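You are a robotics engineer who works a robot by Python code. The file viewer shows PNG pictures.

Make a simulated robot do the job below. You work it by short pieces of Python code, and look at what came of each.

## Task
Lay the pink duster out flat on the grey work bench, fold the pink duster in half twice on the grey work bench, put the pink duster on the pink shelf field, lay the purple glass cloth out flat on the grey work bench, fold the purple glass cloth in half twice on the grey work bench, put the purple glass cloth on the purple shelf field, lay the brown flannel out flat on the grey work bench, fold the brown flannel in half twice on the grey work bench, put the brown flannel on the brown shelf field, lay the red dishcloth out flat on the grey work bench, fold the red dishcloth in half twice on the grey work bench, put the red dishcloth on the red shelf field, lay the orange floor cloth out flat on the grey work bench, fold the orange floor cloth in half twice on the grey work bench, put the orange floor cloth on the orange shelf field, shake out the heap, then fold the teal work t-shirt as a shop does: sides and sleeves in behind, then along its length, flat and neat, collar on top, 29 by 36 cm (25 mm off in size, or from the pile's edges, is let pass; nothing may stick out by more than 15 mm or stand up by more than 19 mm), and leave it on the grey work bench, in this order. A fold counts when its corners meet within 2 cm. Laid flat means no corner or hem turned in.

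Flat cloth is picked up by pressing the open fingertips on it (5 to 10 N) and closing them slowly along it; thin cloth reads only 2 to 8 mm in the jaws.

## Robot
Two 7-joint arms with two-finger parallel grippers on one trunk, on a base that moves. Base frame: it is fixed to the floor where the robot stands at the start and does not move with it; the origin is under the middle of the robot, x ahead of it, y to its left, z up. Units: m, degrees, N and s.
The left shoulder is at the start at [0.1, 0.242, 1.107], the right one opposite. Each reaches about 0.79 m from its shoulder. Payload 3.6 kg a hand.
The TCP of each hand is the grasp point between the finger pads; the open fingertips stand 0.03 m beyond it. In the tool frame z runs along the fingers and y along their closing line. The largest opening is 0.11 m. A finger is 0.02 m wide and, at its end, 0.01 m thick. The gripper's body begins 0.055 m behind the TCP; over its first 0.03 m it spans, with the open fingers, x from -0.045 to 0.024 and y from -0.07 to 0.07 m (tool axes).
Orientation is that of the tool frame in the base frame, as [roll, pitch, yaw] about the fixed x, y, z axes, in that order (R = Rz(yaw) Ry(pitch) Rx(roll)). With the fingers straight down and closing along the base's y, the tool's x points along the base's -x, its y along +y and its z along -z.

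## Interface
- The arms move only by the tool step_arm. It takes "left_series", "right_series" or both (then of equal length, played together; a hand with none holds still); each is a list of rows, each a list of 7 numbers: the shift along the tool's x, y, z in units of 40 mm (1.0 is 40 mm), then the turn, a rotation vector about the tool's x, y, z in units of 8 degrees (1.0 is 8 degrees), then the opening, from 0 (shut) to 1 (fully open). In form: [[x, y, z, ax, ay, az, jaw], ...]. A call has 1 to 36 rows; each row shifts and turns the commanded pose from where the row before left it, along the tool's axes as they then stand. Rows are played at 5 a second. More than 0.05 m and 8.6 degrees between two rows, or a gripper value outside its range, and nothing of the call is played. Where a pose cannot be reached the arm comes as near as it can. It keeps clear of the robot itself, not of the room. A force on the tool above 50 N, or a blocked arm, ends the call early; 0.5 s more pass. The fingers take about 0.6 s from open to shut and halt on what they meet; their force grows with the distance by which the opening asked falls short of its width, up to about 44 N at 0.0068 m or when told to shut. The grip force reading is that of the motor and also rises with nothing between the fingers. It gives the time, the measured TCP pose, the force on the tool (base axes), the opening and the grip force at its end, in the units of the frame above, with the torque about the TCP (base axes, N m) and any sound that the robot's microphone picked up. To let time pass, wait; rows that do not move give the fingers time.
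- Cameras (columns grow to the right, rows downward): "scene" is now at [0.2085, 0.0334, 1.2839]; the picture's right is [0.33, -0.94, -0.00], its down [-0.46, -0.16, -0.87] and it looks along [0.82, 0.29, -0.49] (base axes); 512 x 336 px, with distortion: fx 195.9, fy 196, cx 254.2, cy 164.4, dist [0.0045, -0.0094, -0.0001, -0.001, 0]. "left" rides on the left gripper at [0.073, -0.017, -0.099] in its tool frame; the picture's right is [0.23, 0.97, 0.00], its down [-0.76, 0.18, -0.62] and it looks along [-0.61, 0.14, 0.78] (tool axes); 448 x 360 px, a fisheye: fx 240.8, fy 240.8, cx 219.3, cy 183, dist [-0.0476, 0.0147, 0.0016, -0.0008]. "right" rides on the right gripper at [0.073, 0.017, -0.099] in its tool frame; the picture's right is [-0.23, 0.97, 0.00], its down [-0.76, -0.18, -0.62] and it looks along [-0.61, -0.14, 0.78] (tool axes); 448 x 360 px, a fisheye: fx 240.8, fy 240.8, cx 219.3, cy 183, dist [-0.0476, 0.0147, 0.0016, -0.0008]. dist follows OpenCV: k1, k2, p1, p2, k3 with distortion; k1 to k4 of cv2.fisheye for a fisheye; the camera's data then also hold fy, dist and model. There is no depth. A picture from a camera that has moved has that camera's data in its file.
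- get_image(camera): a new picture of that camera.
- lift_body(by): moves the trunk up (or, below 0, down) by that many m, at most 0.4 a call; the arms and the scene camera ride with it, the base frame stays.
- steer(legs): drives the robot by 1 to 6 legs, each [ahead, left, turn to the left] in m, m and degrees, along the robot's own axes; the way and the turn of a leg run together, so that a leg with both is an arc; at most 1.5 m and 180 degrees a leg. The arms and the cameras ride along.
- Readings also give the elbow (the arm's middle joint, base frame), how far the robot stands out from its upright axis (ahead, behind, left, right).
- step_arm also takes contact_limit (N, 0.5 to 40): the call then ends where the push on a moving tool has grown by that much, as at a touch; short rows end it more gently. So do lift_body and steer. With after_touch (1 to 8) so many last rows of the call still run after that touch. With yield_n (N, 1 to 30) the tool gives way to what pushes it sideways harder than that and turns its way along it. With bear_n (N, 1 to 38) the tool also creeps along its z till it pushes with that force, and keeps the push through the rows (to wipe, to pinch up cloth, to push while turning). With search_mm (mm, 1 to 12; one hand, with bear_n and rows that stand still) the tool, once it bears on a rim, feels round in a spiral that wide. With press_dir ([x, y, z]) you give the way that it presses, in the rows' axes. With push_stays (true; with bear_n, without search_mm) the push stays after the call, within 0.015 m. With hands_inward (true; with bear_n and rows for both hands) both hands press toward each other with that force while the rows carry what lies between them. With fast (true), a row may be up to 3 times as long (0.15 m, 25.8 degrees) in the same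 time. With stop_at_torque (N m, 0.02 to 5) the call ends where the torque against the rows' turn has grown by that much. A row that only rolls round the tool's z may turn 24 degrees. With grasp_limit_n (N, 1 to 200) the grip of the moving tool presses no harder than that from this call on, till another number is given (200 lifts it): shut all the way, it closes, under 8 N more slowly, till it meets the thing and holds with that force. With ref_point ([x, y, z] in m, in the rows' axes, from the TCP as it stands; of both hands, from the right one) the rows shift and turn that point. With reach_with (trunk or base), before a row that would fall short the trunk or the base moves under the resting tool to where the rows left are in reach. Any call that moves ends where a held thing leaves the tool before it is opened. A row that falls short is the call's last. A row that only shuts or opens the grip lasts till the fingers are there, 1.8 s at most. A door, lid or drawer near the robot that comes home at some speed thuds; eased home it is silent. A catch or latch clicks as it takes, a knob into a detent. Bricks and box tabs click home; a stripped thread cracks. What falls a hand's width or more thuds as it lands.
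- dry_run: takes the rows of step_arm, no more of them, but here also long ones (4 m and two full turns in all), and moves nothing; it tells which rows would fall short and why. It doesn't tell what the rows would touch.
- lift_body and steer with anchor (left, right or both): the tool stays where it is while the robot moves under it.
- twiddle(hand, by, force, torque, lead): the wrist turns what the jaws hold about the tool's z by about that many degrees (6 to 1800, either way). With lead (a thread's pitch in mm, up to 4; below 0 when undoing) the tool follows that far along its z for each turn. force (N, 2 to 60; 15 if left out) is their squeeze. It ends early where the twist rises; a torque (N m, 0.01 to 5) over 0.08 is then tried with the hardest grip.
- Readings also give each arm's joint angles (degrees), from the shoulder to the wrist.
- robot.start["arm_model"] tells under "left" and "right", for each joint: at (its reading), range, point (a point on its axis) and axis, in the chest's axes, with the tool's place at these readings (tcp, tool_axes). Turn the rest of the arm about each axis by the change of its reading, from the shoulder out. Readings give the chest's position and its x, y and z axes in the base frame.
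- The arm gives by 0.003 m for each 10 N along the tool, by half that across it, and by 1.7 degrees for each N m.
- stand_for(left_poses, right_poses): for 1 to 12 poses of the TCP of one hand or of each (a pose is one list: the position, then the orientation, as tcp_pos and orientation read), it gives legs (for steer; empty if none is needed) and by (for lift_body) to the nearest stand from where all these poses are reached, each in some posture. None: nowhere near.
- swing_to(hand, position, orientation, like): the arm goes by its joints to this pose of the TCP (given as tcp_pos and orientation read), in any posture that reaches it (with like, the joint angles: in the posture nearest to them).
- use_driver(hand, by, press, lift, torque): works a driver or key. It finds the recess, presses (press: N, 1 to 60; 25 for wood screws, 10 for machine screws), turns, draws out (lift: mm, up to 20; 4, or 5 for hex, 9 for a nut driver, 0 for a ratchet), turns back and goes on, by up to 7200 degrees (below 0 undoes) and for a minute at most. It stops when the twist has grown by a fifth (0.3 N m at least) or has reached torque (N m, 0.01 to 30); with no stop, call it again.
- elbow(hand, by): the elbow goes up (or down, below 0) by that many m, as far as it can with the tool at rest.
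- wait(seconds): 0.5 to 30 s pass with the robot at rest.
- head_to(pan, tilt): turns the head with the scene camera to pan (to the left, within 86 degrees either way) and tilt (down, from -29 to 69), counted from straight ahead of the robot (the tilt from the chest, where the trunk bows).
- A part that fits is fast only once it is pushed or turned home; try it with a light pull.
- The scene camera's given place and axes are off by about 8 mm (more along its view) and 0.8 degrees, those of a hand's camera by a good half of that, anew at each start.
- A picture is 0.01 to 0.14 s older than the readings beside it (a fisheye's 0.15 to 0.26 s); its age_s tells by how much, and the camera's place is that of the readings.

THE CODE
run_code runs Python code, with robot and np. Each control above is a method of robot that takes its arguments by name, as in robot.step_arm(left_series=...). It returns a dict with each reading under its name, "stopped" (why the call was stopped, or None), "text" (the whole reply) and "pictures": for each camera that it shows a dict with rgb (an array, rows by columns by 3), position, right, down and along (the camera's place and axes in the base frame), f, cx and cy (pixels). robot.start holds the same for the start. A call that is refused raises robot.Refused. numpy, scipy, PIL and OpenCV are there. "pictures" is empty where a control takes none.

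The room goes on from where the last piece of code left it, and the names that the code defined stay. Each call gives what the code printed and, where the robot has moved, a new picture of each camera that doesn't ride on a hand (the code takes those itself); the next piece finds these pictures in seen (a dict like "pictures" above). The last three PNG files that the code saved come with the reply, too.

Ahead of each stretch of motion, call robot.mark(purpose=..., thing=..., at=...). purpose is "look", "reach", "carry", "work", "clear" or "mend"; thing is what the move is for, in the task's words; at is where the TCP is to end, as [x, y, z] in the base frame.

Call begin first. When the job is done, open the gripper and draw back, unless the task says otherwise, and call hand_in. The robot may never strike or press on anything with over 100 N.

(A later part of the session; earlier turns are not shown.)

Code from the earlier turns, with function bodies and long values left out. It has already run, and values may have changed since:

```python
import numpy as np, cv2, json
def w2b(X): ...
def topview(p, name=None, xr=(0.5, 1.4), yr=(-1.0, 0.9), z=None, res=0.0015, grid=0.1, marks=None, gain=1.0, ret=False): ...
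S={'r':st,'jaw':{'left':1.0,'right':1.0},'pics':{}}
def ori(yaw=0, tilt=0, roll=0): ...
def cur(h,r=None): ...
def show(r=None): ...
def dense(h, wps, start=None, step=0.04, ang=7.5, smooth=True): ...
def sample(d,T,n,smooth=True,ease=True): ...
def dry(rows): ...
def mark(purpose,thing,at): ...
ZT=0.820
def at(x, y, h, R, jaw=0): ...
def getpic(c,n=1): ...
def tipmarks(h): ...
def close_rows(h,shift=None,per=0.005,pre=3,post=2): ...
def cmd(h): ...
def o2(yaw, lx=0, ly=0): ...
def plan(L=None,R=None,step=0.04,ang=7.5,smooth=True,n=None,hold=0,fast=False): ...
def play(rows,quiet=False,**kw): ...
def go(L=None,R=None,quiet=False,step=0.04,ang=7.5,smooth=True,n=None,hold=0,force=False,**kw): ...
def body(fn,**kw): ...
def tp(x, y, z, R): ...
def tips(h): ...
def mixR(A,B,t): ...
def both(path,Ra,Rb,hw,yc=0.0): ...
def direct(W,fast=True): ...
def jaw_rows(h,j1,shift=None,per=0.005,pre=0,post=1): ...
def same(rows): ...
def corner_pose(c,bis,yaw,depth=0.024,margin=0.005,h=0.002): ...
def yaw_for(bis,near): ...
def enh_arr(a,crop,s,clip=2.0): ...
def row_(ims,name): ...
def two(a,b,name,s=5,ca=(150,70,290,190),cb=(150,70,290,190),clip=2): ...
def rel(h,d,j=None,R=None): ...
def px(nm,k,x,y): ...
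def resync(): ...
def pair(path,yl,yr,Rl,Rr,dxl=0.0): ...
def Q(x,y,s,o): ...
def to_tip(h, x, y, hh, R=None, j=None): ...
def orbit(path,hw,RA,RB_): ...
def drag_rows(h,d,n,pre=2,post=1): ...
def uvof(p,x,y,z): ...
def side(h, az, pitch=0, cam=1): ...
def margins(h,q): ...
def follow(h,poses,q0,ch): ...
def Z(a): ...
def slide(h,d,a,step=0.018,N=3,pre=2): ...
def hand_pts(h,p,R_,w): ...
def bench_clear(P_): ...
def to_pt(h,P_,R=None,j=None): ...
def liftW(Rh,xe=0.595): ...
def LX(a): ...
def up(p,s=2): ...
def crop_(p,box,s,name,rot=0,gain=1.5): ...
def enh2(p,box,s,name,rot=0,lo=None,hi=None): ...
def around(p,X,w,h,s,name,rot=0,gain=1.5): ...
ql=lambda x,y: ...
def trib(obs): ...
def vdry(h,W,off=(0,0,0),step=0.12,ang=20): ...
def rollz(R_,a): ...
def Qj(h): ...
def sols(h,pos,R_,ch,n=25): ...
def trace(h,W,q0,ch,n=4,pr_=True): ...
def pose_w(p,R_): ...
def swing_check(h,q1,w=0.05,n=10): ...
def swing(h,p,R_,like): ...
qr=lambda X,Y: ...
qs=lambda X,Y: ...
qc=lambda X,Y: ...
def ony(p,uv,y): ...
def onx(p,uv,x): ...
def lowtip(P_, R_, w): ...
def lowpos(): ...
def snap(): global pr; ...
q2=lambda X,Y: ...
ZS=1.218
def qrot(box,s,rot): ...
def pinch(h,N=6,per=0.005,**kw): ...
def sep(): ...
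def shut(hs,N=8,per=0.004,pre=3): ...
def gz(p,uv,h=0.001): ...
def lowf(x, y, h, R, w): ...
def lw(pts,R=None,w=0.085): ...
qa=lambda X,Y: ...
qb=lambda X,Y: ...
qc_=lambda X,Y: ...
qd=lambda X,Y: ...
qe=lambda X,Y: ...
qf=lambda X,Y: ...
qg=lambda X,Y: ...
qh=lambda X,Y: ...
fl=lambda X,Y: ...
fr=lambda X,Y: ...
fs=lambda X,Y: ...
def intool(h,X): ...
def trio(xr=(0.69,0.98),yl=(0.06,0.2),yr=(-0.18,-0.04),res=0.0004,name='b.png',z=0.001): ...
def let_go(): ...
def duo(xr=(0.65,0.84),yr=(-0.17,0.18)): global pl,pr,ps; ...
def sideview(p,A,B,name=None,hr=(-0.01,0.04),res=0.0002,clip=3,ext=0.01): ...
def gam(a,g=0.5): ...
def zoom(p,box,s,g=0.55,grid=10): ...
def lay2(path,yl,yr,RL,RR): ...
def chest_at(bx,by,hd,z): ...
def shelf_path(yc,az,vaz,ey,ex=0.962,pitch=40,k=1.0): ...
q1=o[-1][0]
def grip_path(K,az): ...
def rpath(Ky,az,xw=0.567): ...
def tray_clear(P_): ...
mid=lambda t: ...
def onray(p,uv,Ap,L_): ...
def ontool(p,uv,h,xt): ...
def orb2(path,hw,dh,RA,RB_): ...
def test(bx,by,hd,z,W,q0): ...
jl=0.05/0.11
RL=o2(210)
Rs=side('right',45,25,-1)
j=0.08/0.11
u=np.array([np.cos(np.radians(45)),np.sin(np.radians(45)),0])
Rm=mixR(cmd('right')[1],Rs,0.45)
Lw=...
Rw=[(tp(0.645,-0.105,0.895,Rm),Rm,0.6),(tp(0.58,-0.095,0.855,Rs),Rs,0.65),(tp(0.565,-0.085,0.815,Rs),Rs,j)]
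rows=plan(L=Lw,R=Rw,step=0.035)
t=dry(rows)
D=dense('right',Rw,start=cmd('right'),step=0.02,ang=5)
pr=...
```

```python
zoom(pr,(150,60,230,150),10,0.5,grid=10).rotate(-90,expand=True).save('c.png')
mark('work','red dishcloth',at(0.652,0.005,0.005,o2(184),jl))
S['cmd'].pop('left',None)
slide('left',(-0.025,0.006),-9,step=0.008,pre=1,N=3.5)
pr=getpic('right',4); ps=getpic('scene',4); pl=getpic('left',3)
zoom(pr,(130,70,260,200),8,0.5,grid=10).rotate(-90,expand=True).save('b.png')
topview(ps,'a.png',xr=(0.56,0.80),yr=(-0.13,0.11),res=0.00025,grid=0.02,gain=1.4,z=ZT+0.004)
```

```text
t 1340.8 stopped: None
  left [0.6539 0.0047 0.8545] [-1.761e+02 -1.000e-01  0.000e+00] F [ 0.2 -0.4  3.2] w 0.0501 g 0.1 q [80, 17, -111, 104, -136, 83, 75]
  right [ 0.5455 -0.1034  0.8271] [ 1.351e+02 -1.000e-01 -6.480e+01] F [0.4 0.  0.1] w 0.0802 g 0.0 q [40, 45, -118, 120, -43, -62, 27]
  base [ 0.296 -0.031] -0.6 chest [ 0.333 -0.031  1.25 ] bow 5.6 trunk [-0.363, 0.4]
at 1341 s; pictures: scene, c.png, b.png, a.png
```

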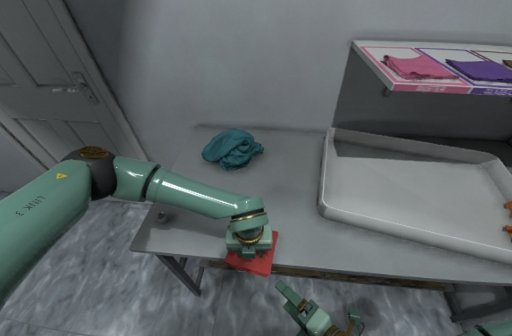

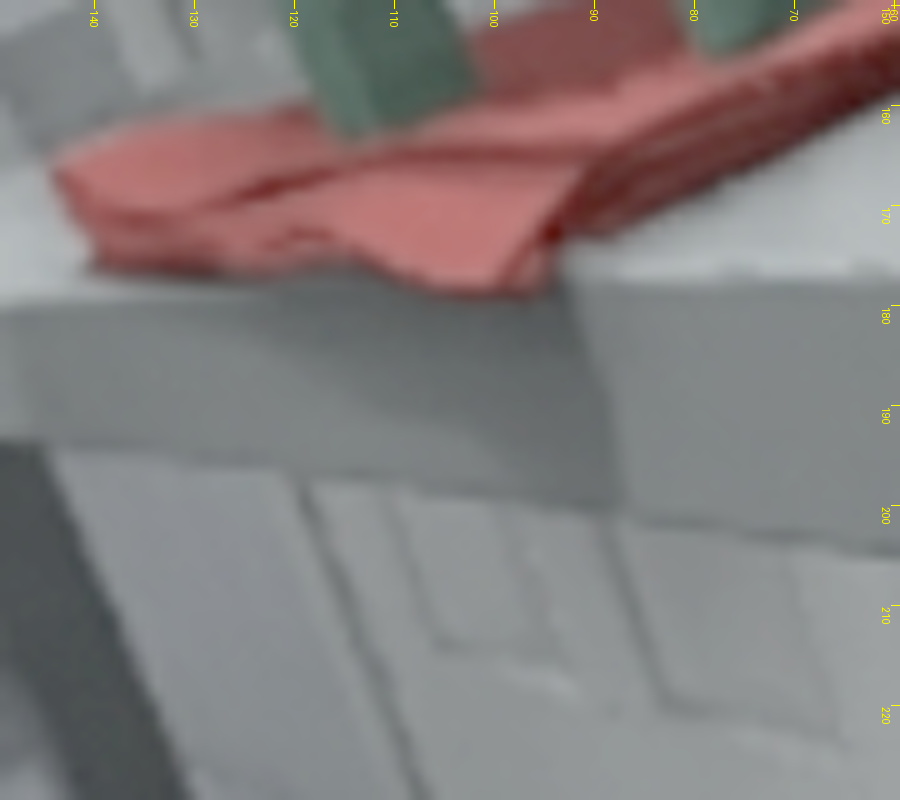

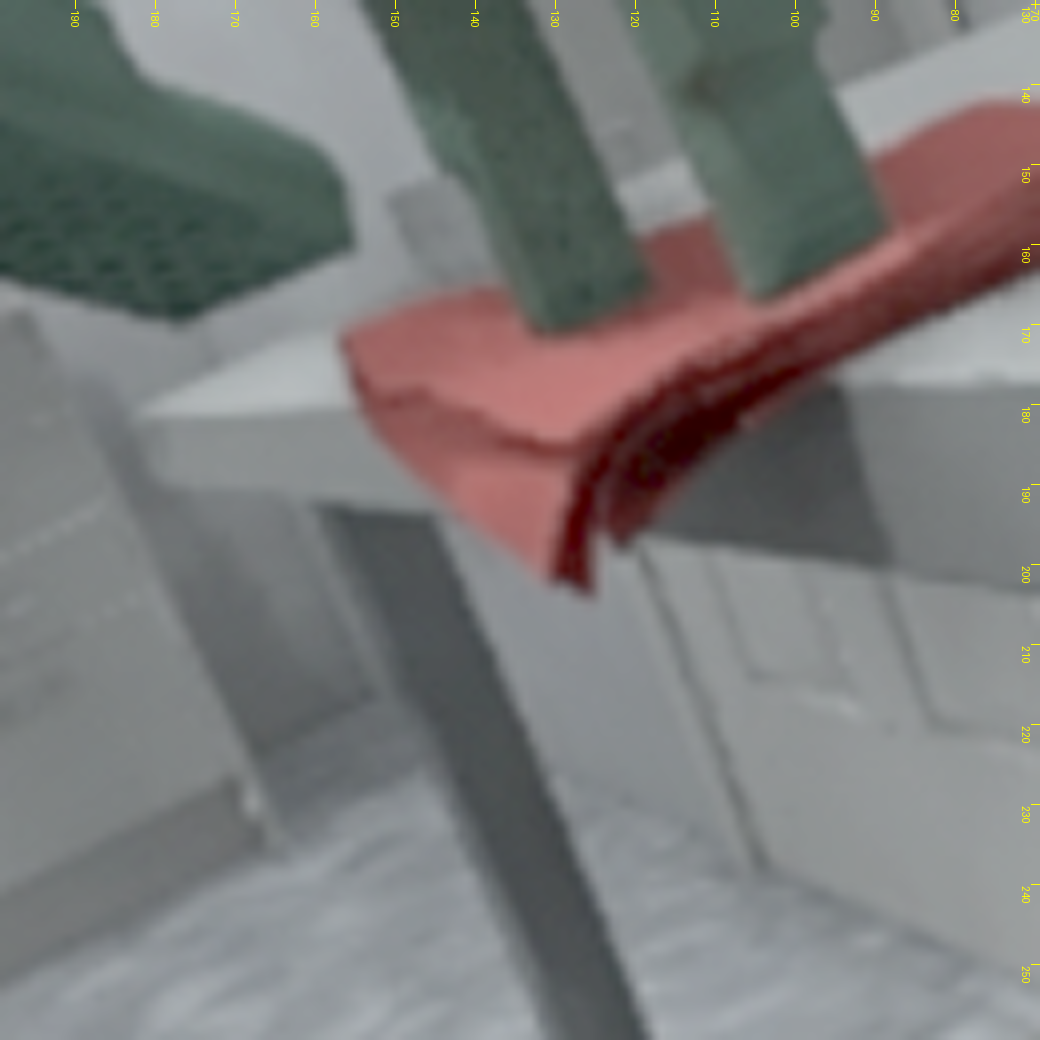

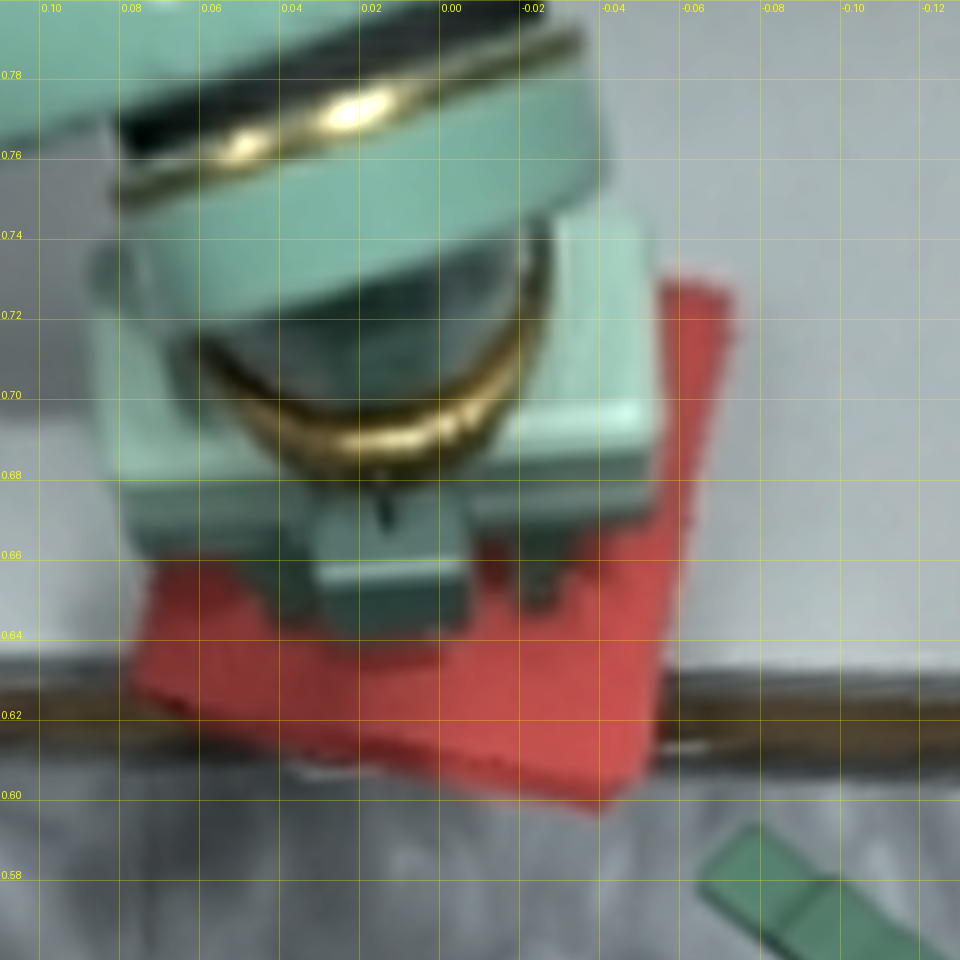

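```python
uvI=uvof(ps,0.597,-0.040,ZT+0.004); uvO=uvof(ps,0.606,-0.052,ZT+0.004)
print(trib([(pr,(202,130.5)),(ps,uvI)]),trib([(pr,(203.5,125.5)),(ps,uvI)]),trib([(pr,(185.5,127)),(ps,uvO)]))
def ony(p,uv,y):
    c0=w2b(p['position']); d=gz(p,uv,-0.3)[0]-c0
    if d@(w2b(np.array(p['position'])+np.array(p['along']))-c0)<0: d=-d
    return c0+d*(y-c0[1])/d[1]
for n,uv,y in(('O1',(185.5,127),-0.052),('I1',(202,130.5),-0.042),('I2',(203.5,125.5),-0.045),('O2',(197.5,121.5),-0.047)): print(n,ony(pr,uv,y).round(4))
print(tipmarks('right').round(3))
```

```text
(array([ 0.6012, -0.0404,  0.8089]), array([0.1, 0. ])) (array([ 0.6033, -0.0409,  0.8056]), array([1.6, 0.6])) (array([ 0.6059, -0.0519,  0.8224]), array([0.7, 0.2]))
O1 [ 0.6052 -0.052   0.8223]
I1 [ 0.6007 -0.042   0.8093]
I2 [ 0.6032 -0.045   0.8069]
O2 [ 0.6078 -0.047   0.8104]
[[ 0.56  -0.103  0.778]
 [ 0.557 -0.106  0.769]
 [ 0.546 -0.089  0.778]
 [ 0.543 -0.092  0.769]
 [ 0.584 -0.079  0.851]
 [ 0.587 -0.076  0.86 ]
 [ 0.57  -0.065  0.851]
 [ 0.573 -0.062  0.86 ]]
at 1341 s; pictures: none, as the robot has not moved
```

```python
S['cmd'].pop('left',None)
j=0.072/0.11; T_=np.array([0.6222,-0.0258,0.824])
G1=T_+0.012*u+[0,0,-0.012]
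mark('reach','red dishcloth',tp(*T_,Rs))
Lw=[rel('left',[0.003,0,0.03]),(np.array([0.68,0.08,0.94]),ori(200,5),0.3),(np.array([0.68,0.21,0.97]),ori(215,10),0.3)]
Rw=[rel('right',(0,0,0)),to_pt('right',G1-0.05*u,Rs,j),to_pt('right',G1,Rs,j)]
go(L=Lw,R=Rw,step=0.035,quiet=True)
print(bench_clear(hand_pts('right',*cur('right'),0.072)))
play({'right':close_rows('right',shift=tuple(-0.012*u+[0,0,0.012]),pre=0,post=3,per=0.007)})
print(tips('right'))
pr=getpic('right',4); ps=getpic('scene',4)
zoom(pr,(140,70,300,230),6,0.5,grid=10).rotate(-90,expand=True).save('b.png')
topview(ps,'a.png',xr=(0.56,0.80),yr=(-0.13,0.11),res=0.00025,grid=0.02,gain=1.4,z=ZT+0.004)
```

```text
(0.0088, 30)
t 1345.5 stopped: None
  left [0.6827 0.2091 0.9675] [-1.451e+02  1.010e+01 -1.000e-01] F [-1.2 -0.5  0.3] w 0.0332 g 0.1 q [90, 58, -102, 116, -116, 91, 66]
  right [ 0.6033 -0.0448  0.8405] [135.3  -0.  -65.3] F [1.5 0.5 3.9] w 0.0044 g 44.5 q [46, 35, -113, 116, -29, -61, 21]
  base [ 0.296 -0.031] -0.6 chest [ 0.333 -0.031  1.25 ] bow 5.6 trunk [-0.363, 0.4]
[ 0.62249665 -0.02544054  0.82796399]
at 1346 s; pictures: scene, b.png, a.png
```

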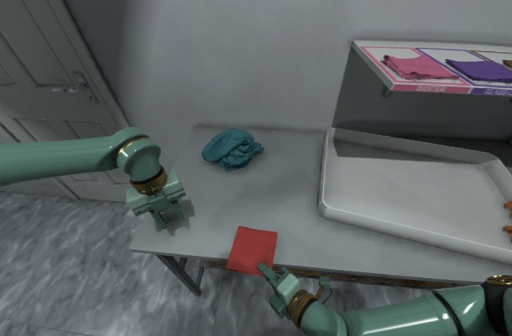

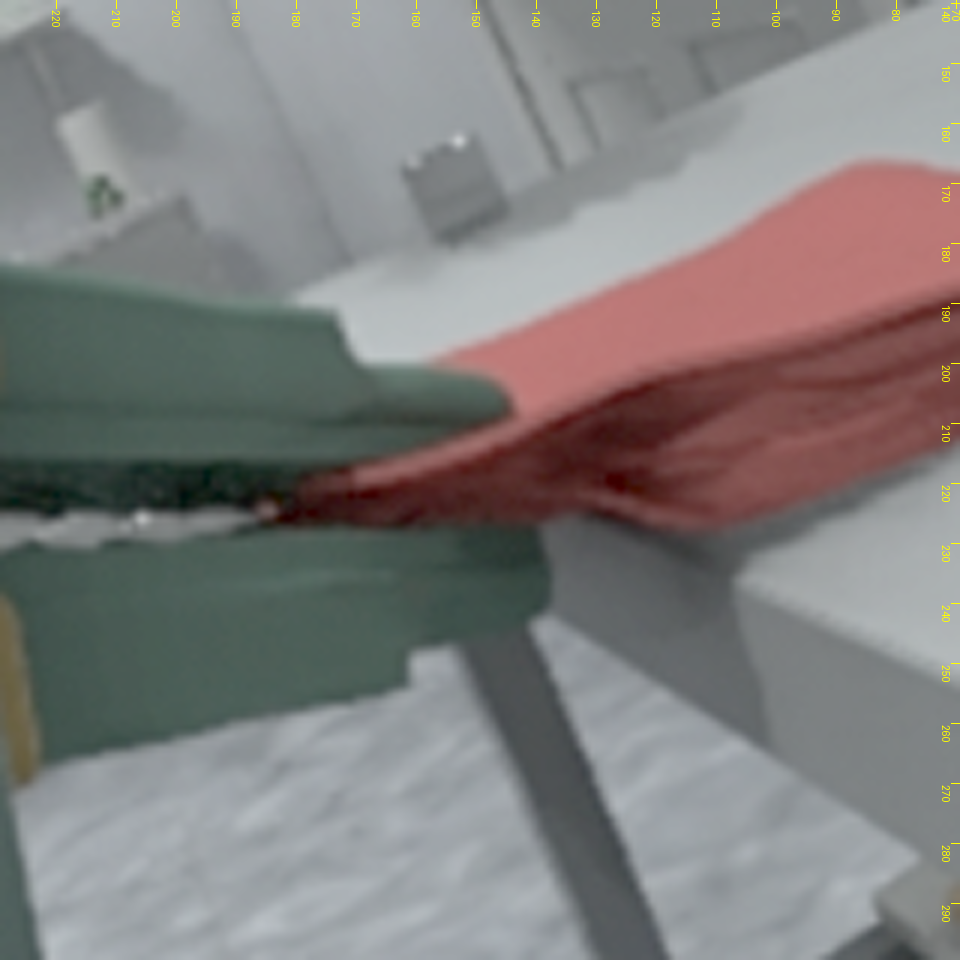

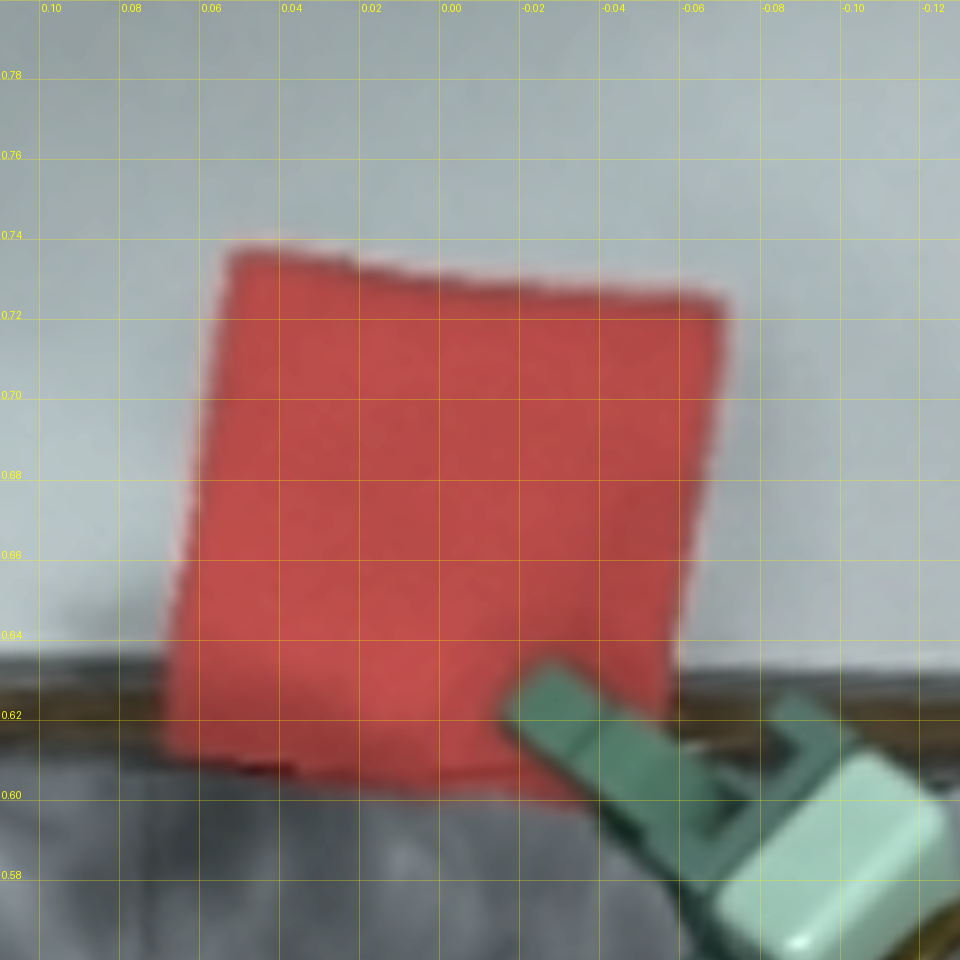

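```python
mark('carry','red dishcloth',[0.94,-0.85,1.25])
Rh=side('right',25,35,-1); R2=side('right',37,31,-1)
go(R=[(tp(0.640,-0.014,0.872,Rs),Rs,0),(tp(0.70,-0.02,0.96,R2),R2,0),(tp(0.735,-0.10,1.07,Rh),Rh,0)],step=0.035,quiet=True)
body('lift_body',by=0.205)
body('steer',legs=[[0.068,-0.296,3]]); body('head_to',pan=-42,tilt=32); show()
ps=getpic('scene',3); pr=getpic('right',2)
zoom(ps,(0,0,512,336),2,0.7,grid=50).save('a.png')
topview(ps,'b.png',xr=(0.86,1.22),yr=(-1.18,-0.62),res=0.0005,grid=0.02,gain=1.3,z=ZS)
az=-36; Rf=side('right',az,41,-1); Rm=side('right',2,37,-1); Rm2=side('right',-24,40,-1)
E=np.array([0.958,-0.905+0.044]); v=np.array([np.cos(np.radians(-45)),np.sin(np.radians(-45))])
Wc=[(tp(0.84,-0.56,1.37,Rm),Rm,0),(tp(0.90,-0.76,1.41,Rm2),Rm2,0),(tp(*(E+v*0.118),ZS+0.172,Rf),Rf,0)]
Wl=[(tp(*(E+v*s),ZS+h,Rf),Rf,0) for s,h in[(0.118,0.135),(0.10,0.104),(0.067,0.068),(0.032,0.037),(0.003,0.019)]]
print(tips('right'),vdry('right',Wc+Wl))
```

```text
t 1355.3 stopped: None
  left [ 0.741  -0.0662  1.1734] [-142.    10.1   -0.2] F [ 0.5  0.4 -0.9] w 0.0332 g 0.0 q [76, 55, -88, 110, -122, 100, 58]
  right [ 0.7894 -0.383   1.2932] [118.2  -0.4 -55. ] F [ 0.4  0.2 -0.6] w 0.0043 g 44.3 q [62, 41, -72, 138, 53, -96, 3]
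  base [ 0.377 -0.33 ] 2.5 chest [ 0.377 -0.327  1.453] bow 0.7 trunk [-0.566, 0.197]
[ 0.81115143 -0.37146776  1.27599313] every row is in reach
at 1355 s; pictures: scene, a.png, b.png
```

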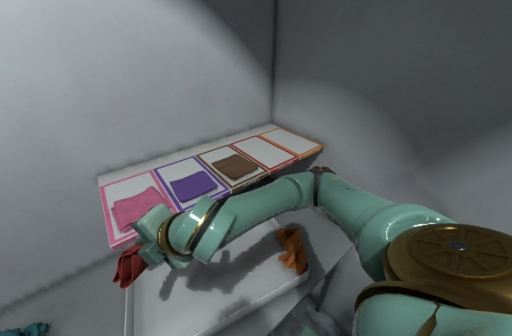

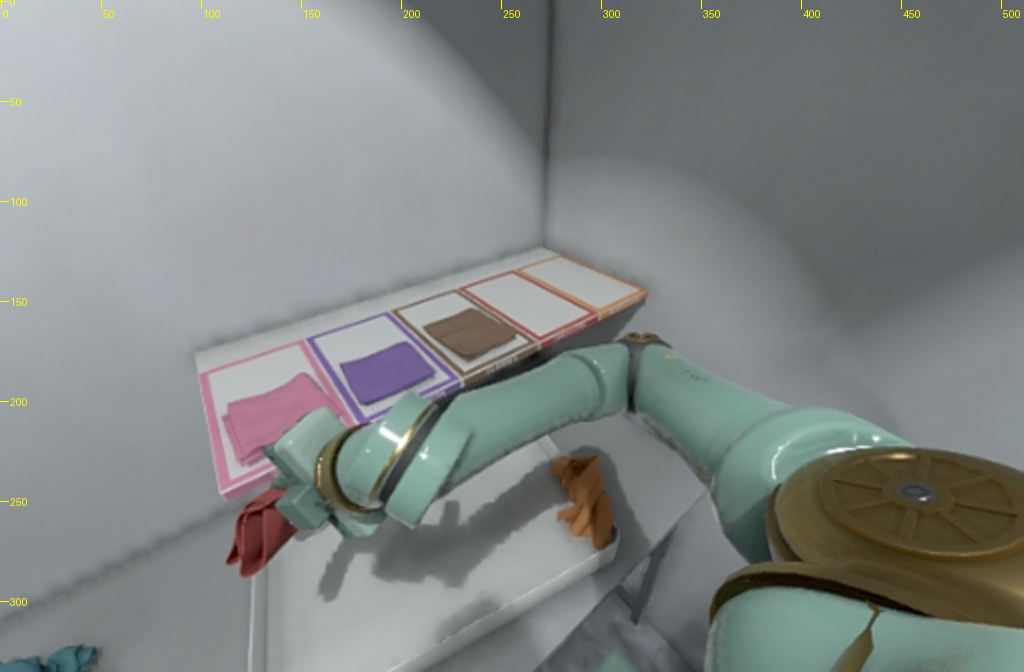

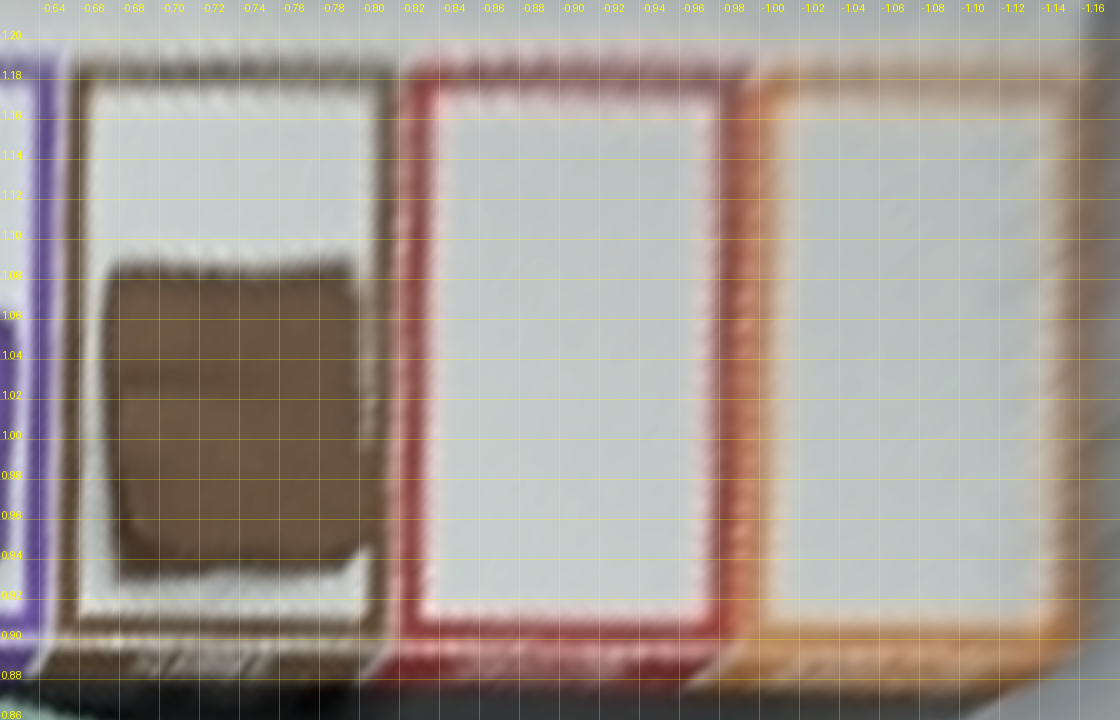

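```python
Wc=[(tp(0.825,-0.56,1.375,Rm),Rm,0),(tp(0.89,-0.76,1.42,Rm2),Rm2,0),(tp(*(E+v*0.116),ZS+0.172,Rf),Rf,0)]
r=go(R=Wc,step=0.035,hold=3)
ps=getpic('scene',3); pr=getpic('right',2)
zoom(ps,(200,70,340,200),7,0.7,grid=10).save('a.png'); crop_(pr,(60,0,420,300),3,'b.png',rot=-90,gain=1.5)
```

```text
t 1359.9 stopped: None
  left [ 0.7419 -0.0669  1.1737] [-142.    10.1   -0.2] F [-0.2 -0.5  0. ] w 0.0332 g 0.0 q [76, 55, -88, 110, -122, 100, 58]
  right [ 1.0222 -0.9315  1.4076] [ 53.9  -0.  -48.9] F [-0.1  0.9 -0.6] w 0.0043 g 44.1 q [85, 49, -52, 44, 62, -78, -40]
  base [ 0.377 -0.33 ] 2.5 chest [ 0.378 -0.327  1.453] bow 0.7 trunk [-0.566, 0.197]
at 1361 s; pictures: scene, a.png, b.png
```

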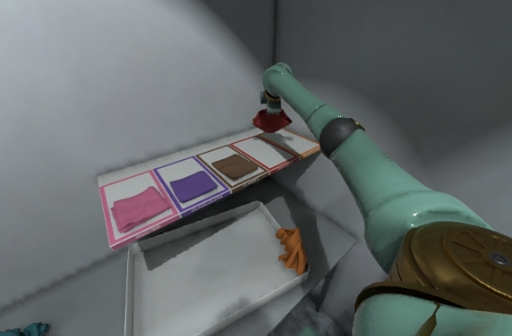

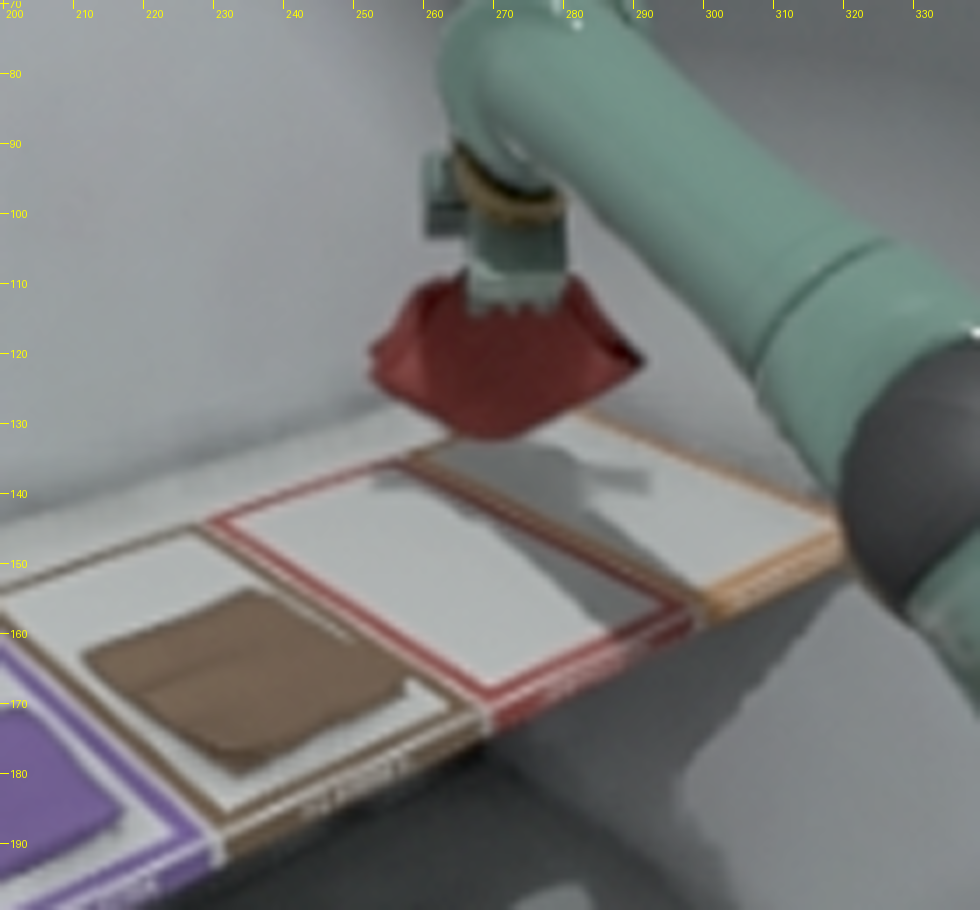

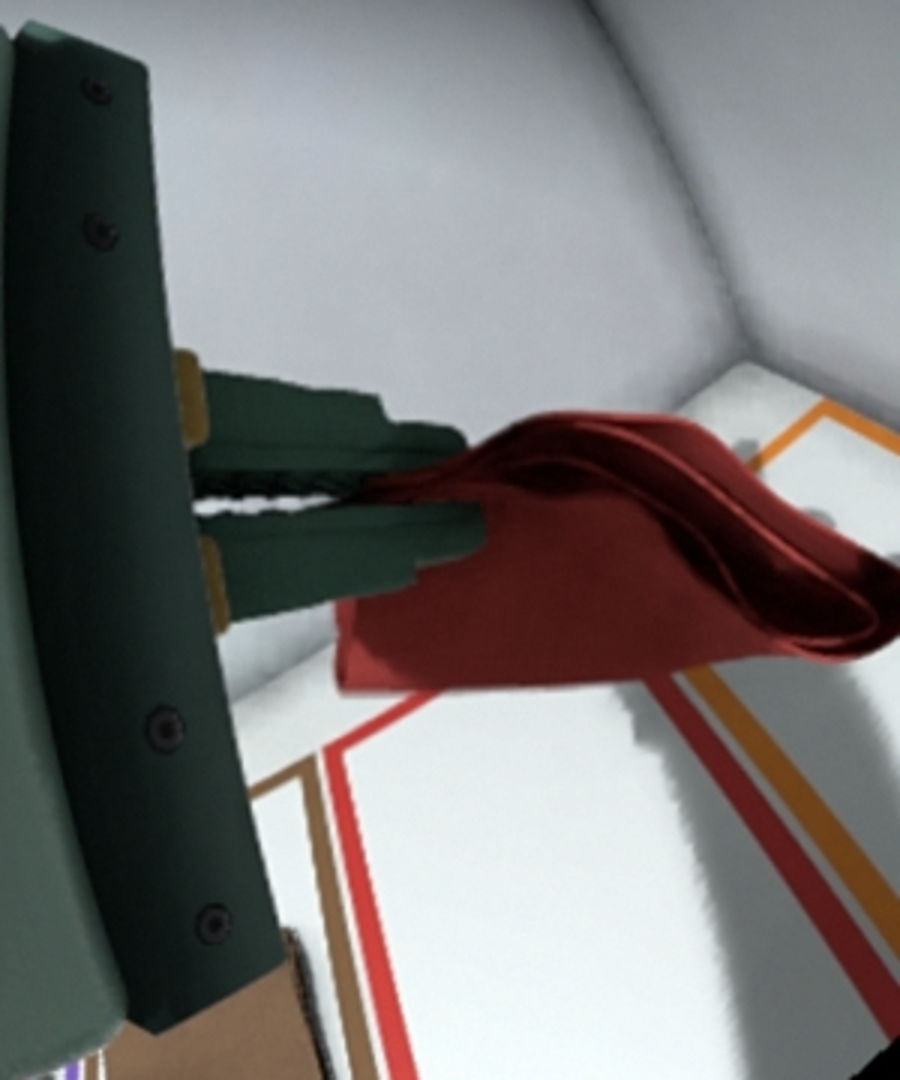

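```python
zoom(pr,(130,0,330,200),5,0.5,grid=10).save('a.png'); print(tips('right'))
for h in(0.02,0.04,0.06,0.08): 
    X=gz(ps,(270,132.5),ZS-ZT+h)[0]; print(h,X.round(3),round(np.linalg.norm(X-tips('right')),3),uvof(pr,*X).round())
```

```text
[ 1.04046757 -0.94486738  1.38787874]
0.02 [ 1.125 -1.035  1.238] 0.194 [243.  60.]
0.04 [ 1.091 -1.002  1.258] 0.15 [262.  70.]
0.06 [ 1.057 -0.968  1.278] 0.114 [287.  84.]
0.08 [ 1.023 -0.935  1.298] 0.092 [322. 106.]
at 1361 s; pictures: a.png
```

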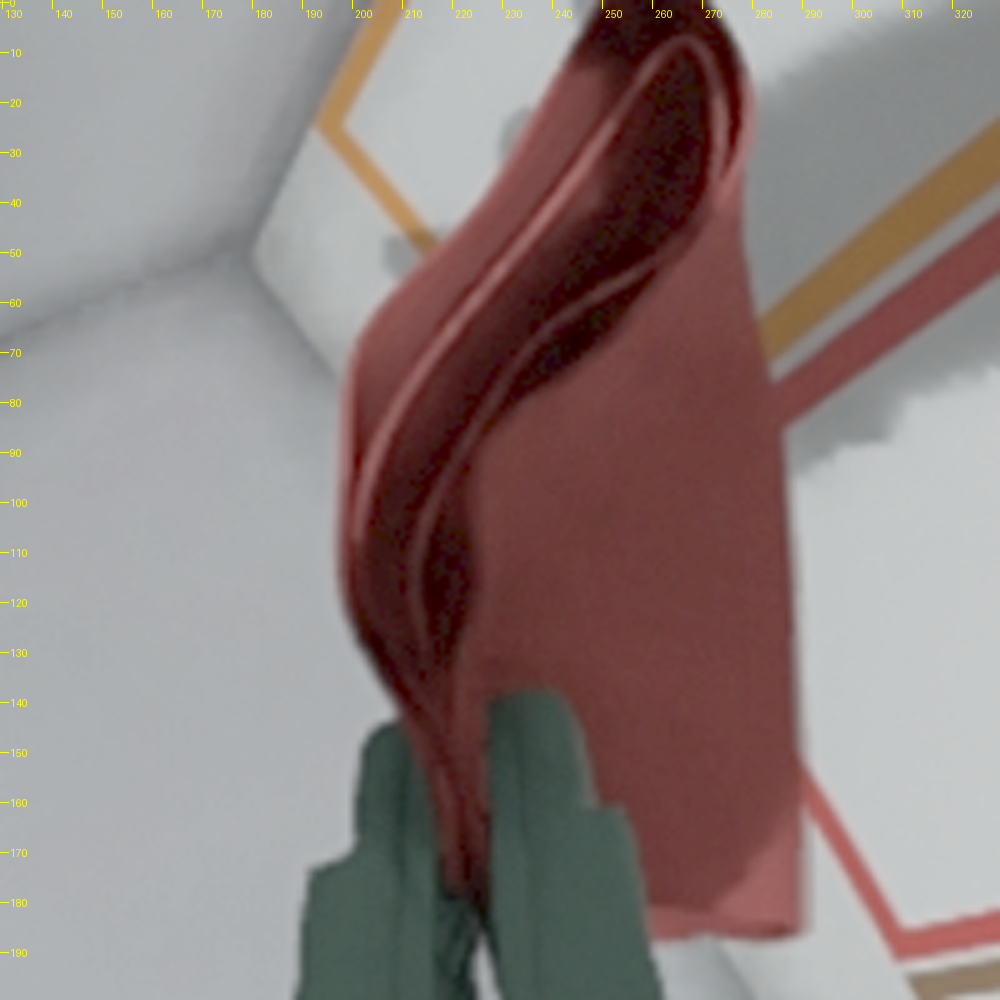

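```python
Rg2=side('right',az,35,-1)
Wl=[(tp(*(E+v*s),ZS+h,R_),R_,0) for s,h,R_ in[(0.108,0.128,Rf),(0.092,0.099,Rf),(0.063,0.066,Rf),(0.031,0.037,Rf),(0.003,0.019,Rg2)]]
r=go(R=Wl,step=0.018,hold=2); print(tips('right'))
ps=getpic('scene',4); pr=getpic('right',3)
zoom(ps,(210,100,330,190),8,0.7,grid=10).save('a.png'); crop_(pr,(60,0,420,300),3,'b.png',rot=-90,gain=1.5)
topview(ps,'c.png',xr=(0.88,1.16),yr=(-1.06,-0.78),res=0.0004,grid=0.02,gain=1.3,z=ZS+0.004)
```

```text
t 1363.9 stopped: None
  left [ 0.7416 -0.067   1.1739] [-142.    10.1   -0.2] F [-0.5  0.5  0.1] w 0.0332 g 0.0 q [76, 55, -88, 110, -122, 100, 58]
  right [ 0.9408 -0.8494  1.2529] [ 54.1   0.2 -54.9] F [ 1.1 -0.8  0.8] w 0.0044 g 43.9 q [55, 69, -59, 92, 47, -74, 4]
  base [ 0.377 -0.33 ] 2.5 chest [ 0.378 -0.327  1.451] bow 0.7 trunk [-0.566, 0.197]
[ 0.96074116 -0.86376442  1.23564995]
at 1364 s; pictures: scene, a.png, b.png, c.png
```

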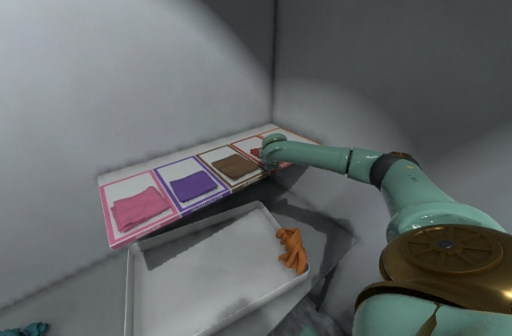

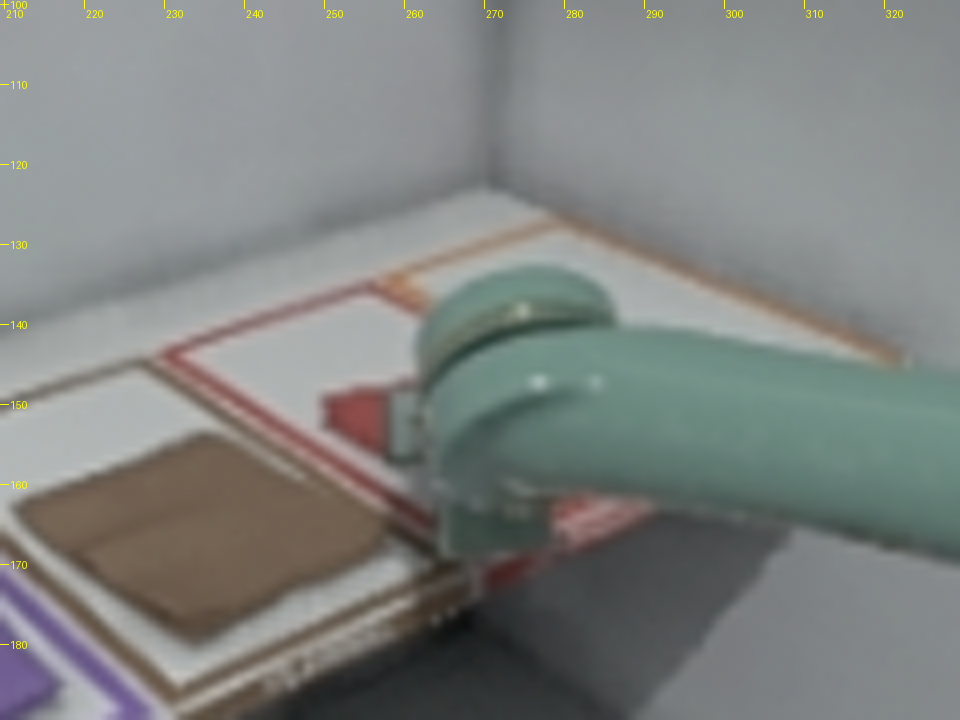

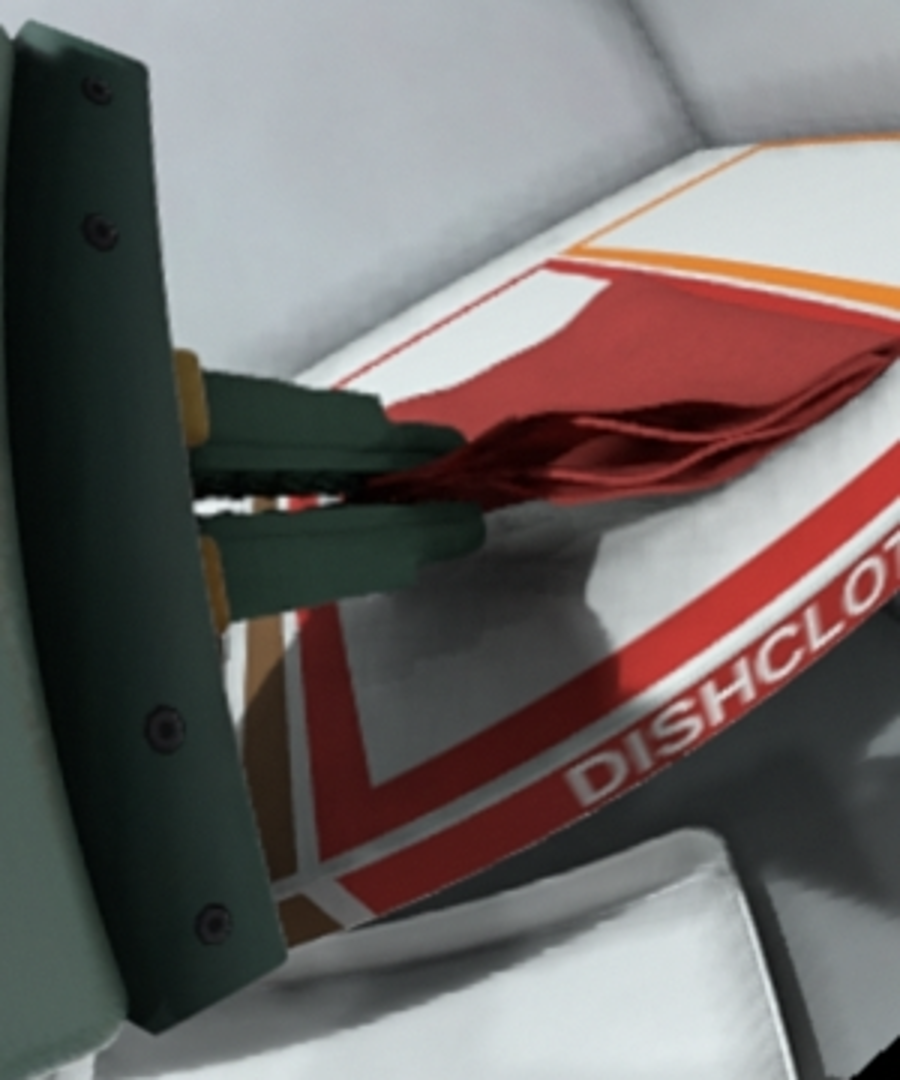

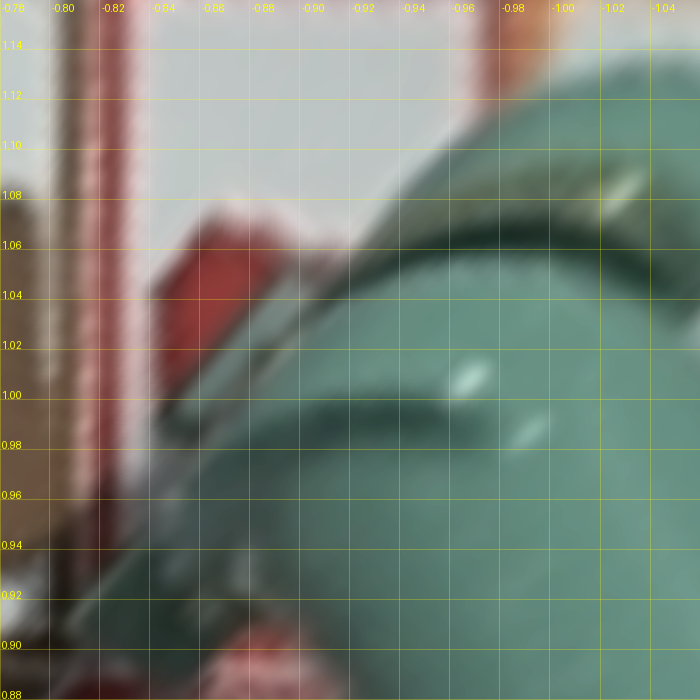

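```python
topview(pr,'c.png',xr=(0.88,1.16),yr=(-1.04,-0.78),res=0.0004,grid=0.02,gain=1.5,z=ZS+0.002)
```

```text
at 1364 s; pictures: c.png
```

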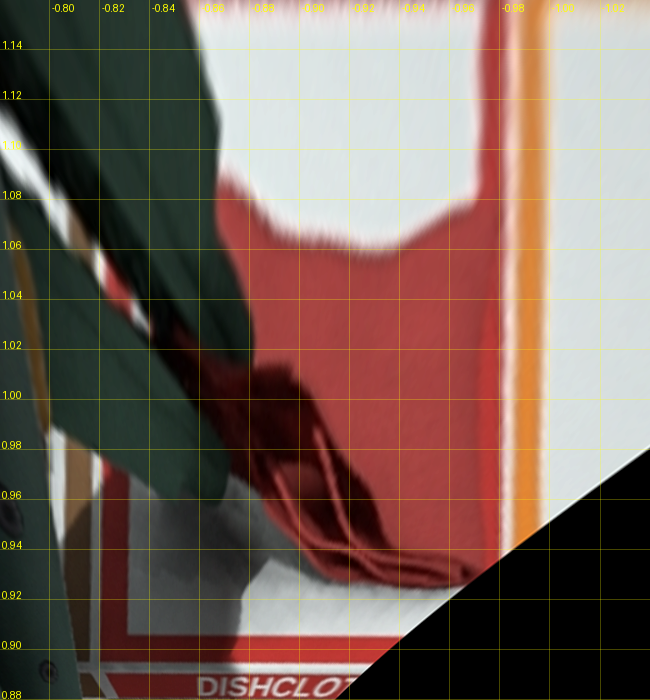

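```python
Rg=side('right',az,27,-1); ug=np.array([np.cos(np.radians(az-2)),np.sin(np.radians(az-2)),0])
E2=np.array([0.959,-0.8585,ZS+0.0145])
go(R=[to_pt('right',E2,Rg,0)],step=0.012,quiet=True)
mark('clear','red dishcloth',tp(*(E2-0.08*ug+[0,0,0.03]),Rg))
go(R=[to_pt('right',E2+[0,0,0.003],Rg,0.014/0.11)],hold=1,quiet=True)
Rv=side('right',-30,38,-1)
r=go(R=[to_pt('right',E2-0.04*ug+[0,0,0.003],Rg,0.014/0.11),to_pt('right',E2-0.06*ug+[0,0,0.008],Rg,0.014/0.11),to_pt('right',E2-0.07*ug+[0,0.0,0.035],Rv,0.035/0.11)],step=0.012,hold=1)
ps=getpic('scene',4); pr=getpic('right',5)
zoom(pr,(120,0,330,220),5,0.5,grid=10).rotate(-90,expand=True).save('b.png')
topview(pr,'c.png',xr=(0.88,1.12),yr=(-1.02,-0.80),res=0.0003,grid=0.02,gain=1.5,z=ZS+0.004)
```

```text
t 1367.7 stopped: None
  left [ 0.7414 -0.0671  1.1739] [-142.    10.1   -0.2] F [-0.8 -0.1 -0.7] w 0.0332 g 0.0 q [76, 55, -88, 110, -122, 100, 58]
  right [ 0.8834 -0.8027  1.2868] [ 60.   -0.  -52.1] F [0.1 0.6 0.8] w 0.0351 g 0.2 q [52, 78, -56, 112, 56, -82, 7]
  base [ 0.377 -0.33 ] 2.5 chest [ 0.378 -0.327  1.451] bow 0.7 trunk [-0.566, 0.197]
at 1368 s; pictures: scene, b.png, c.png
```

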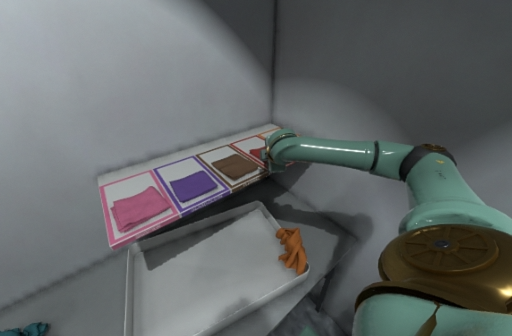

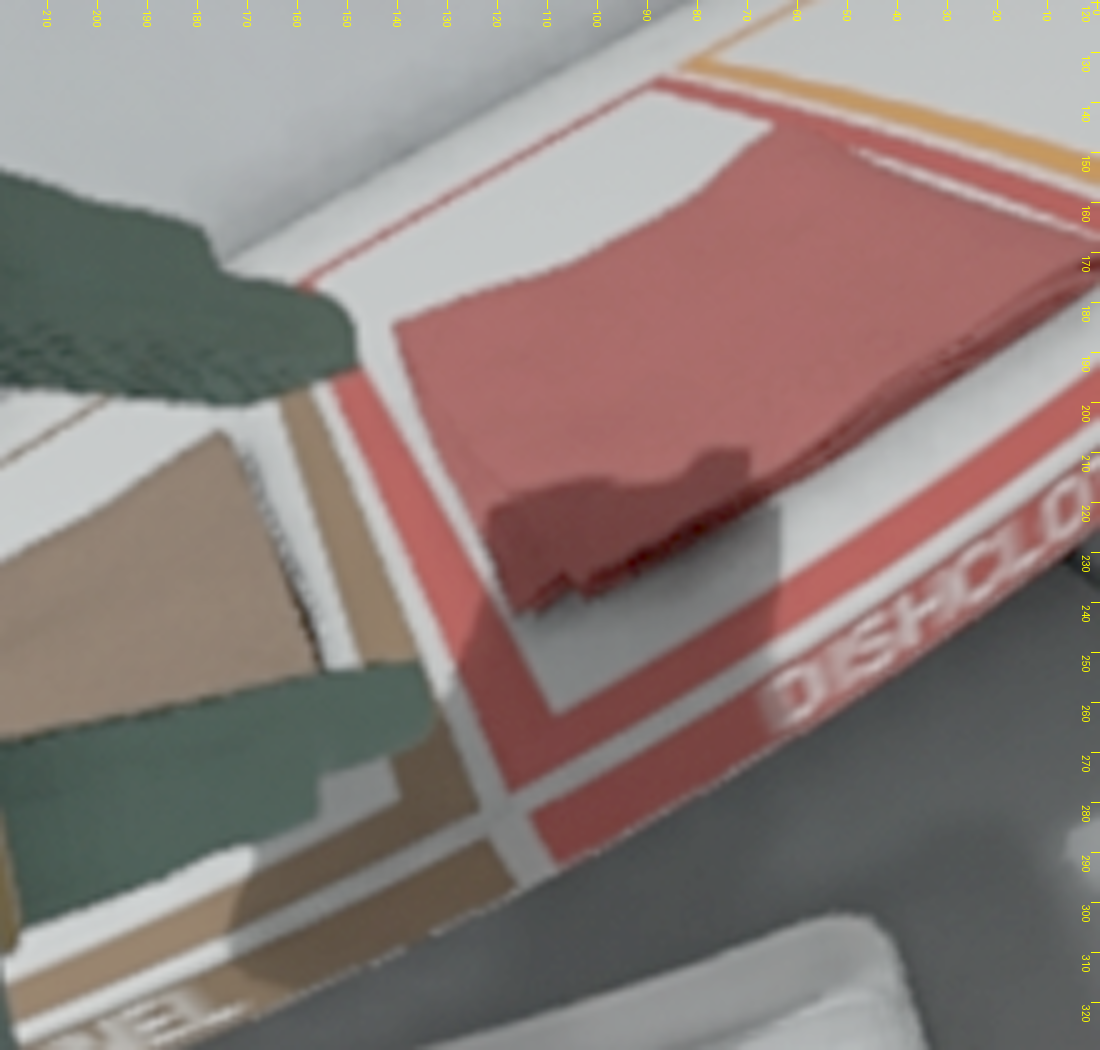

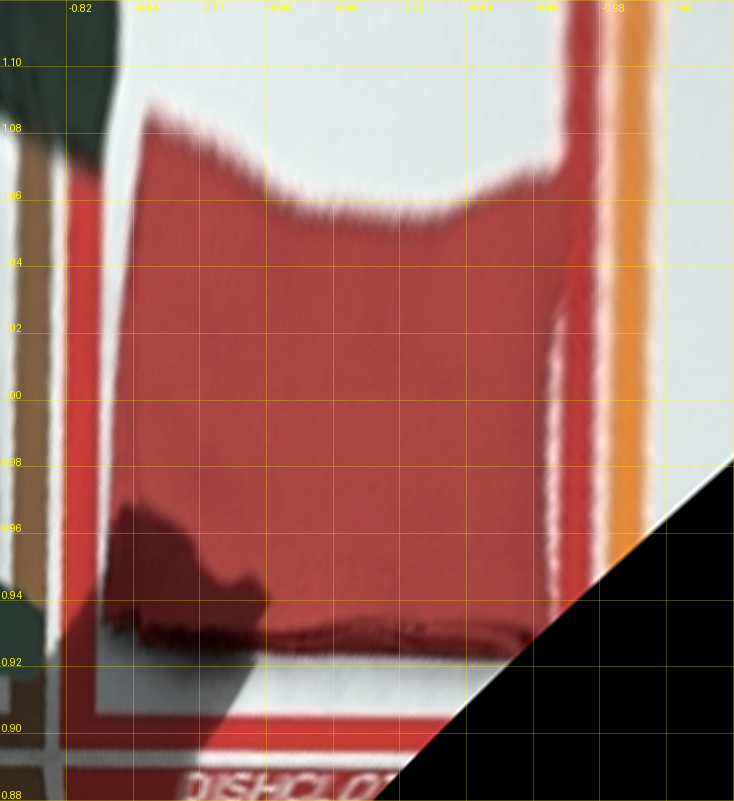

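```python
pr=getpic('right',10)
zoom(pr,(215,85,255,130),22,0.4,grid=5).save('a.png')
for uv,h in[((242.5,114),0.004),((240,116.5),0.006),((240,102),0.001),((234,106.5),0.009)]: print(uv,gz(pr,uv,ZS-ZT+h)[0].round(4))
topview(ps,'b.png',xr=(0.6,1.1),yr=(-1.05,-0.6),res=0.0006,grid=0.05,gain=1.5,z=ZT+0.04)
zoom(ps,(250,205,340,290),10,0.6,grid=10).save('c.png')
```

```text
(242.5, 114) [ 0.9319 -0.8325  1.222 ]
(240, 116.5) [ 0.9339 -0.8317  1.224 ]
(240, 102) [ 0.9306 -0.8422  1.219 ]
(234, 106.5) [ 0.9297 -0.841   1.227 ]
at 1368 s; pictures: a.png, b.png, c.png
```

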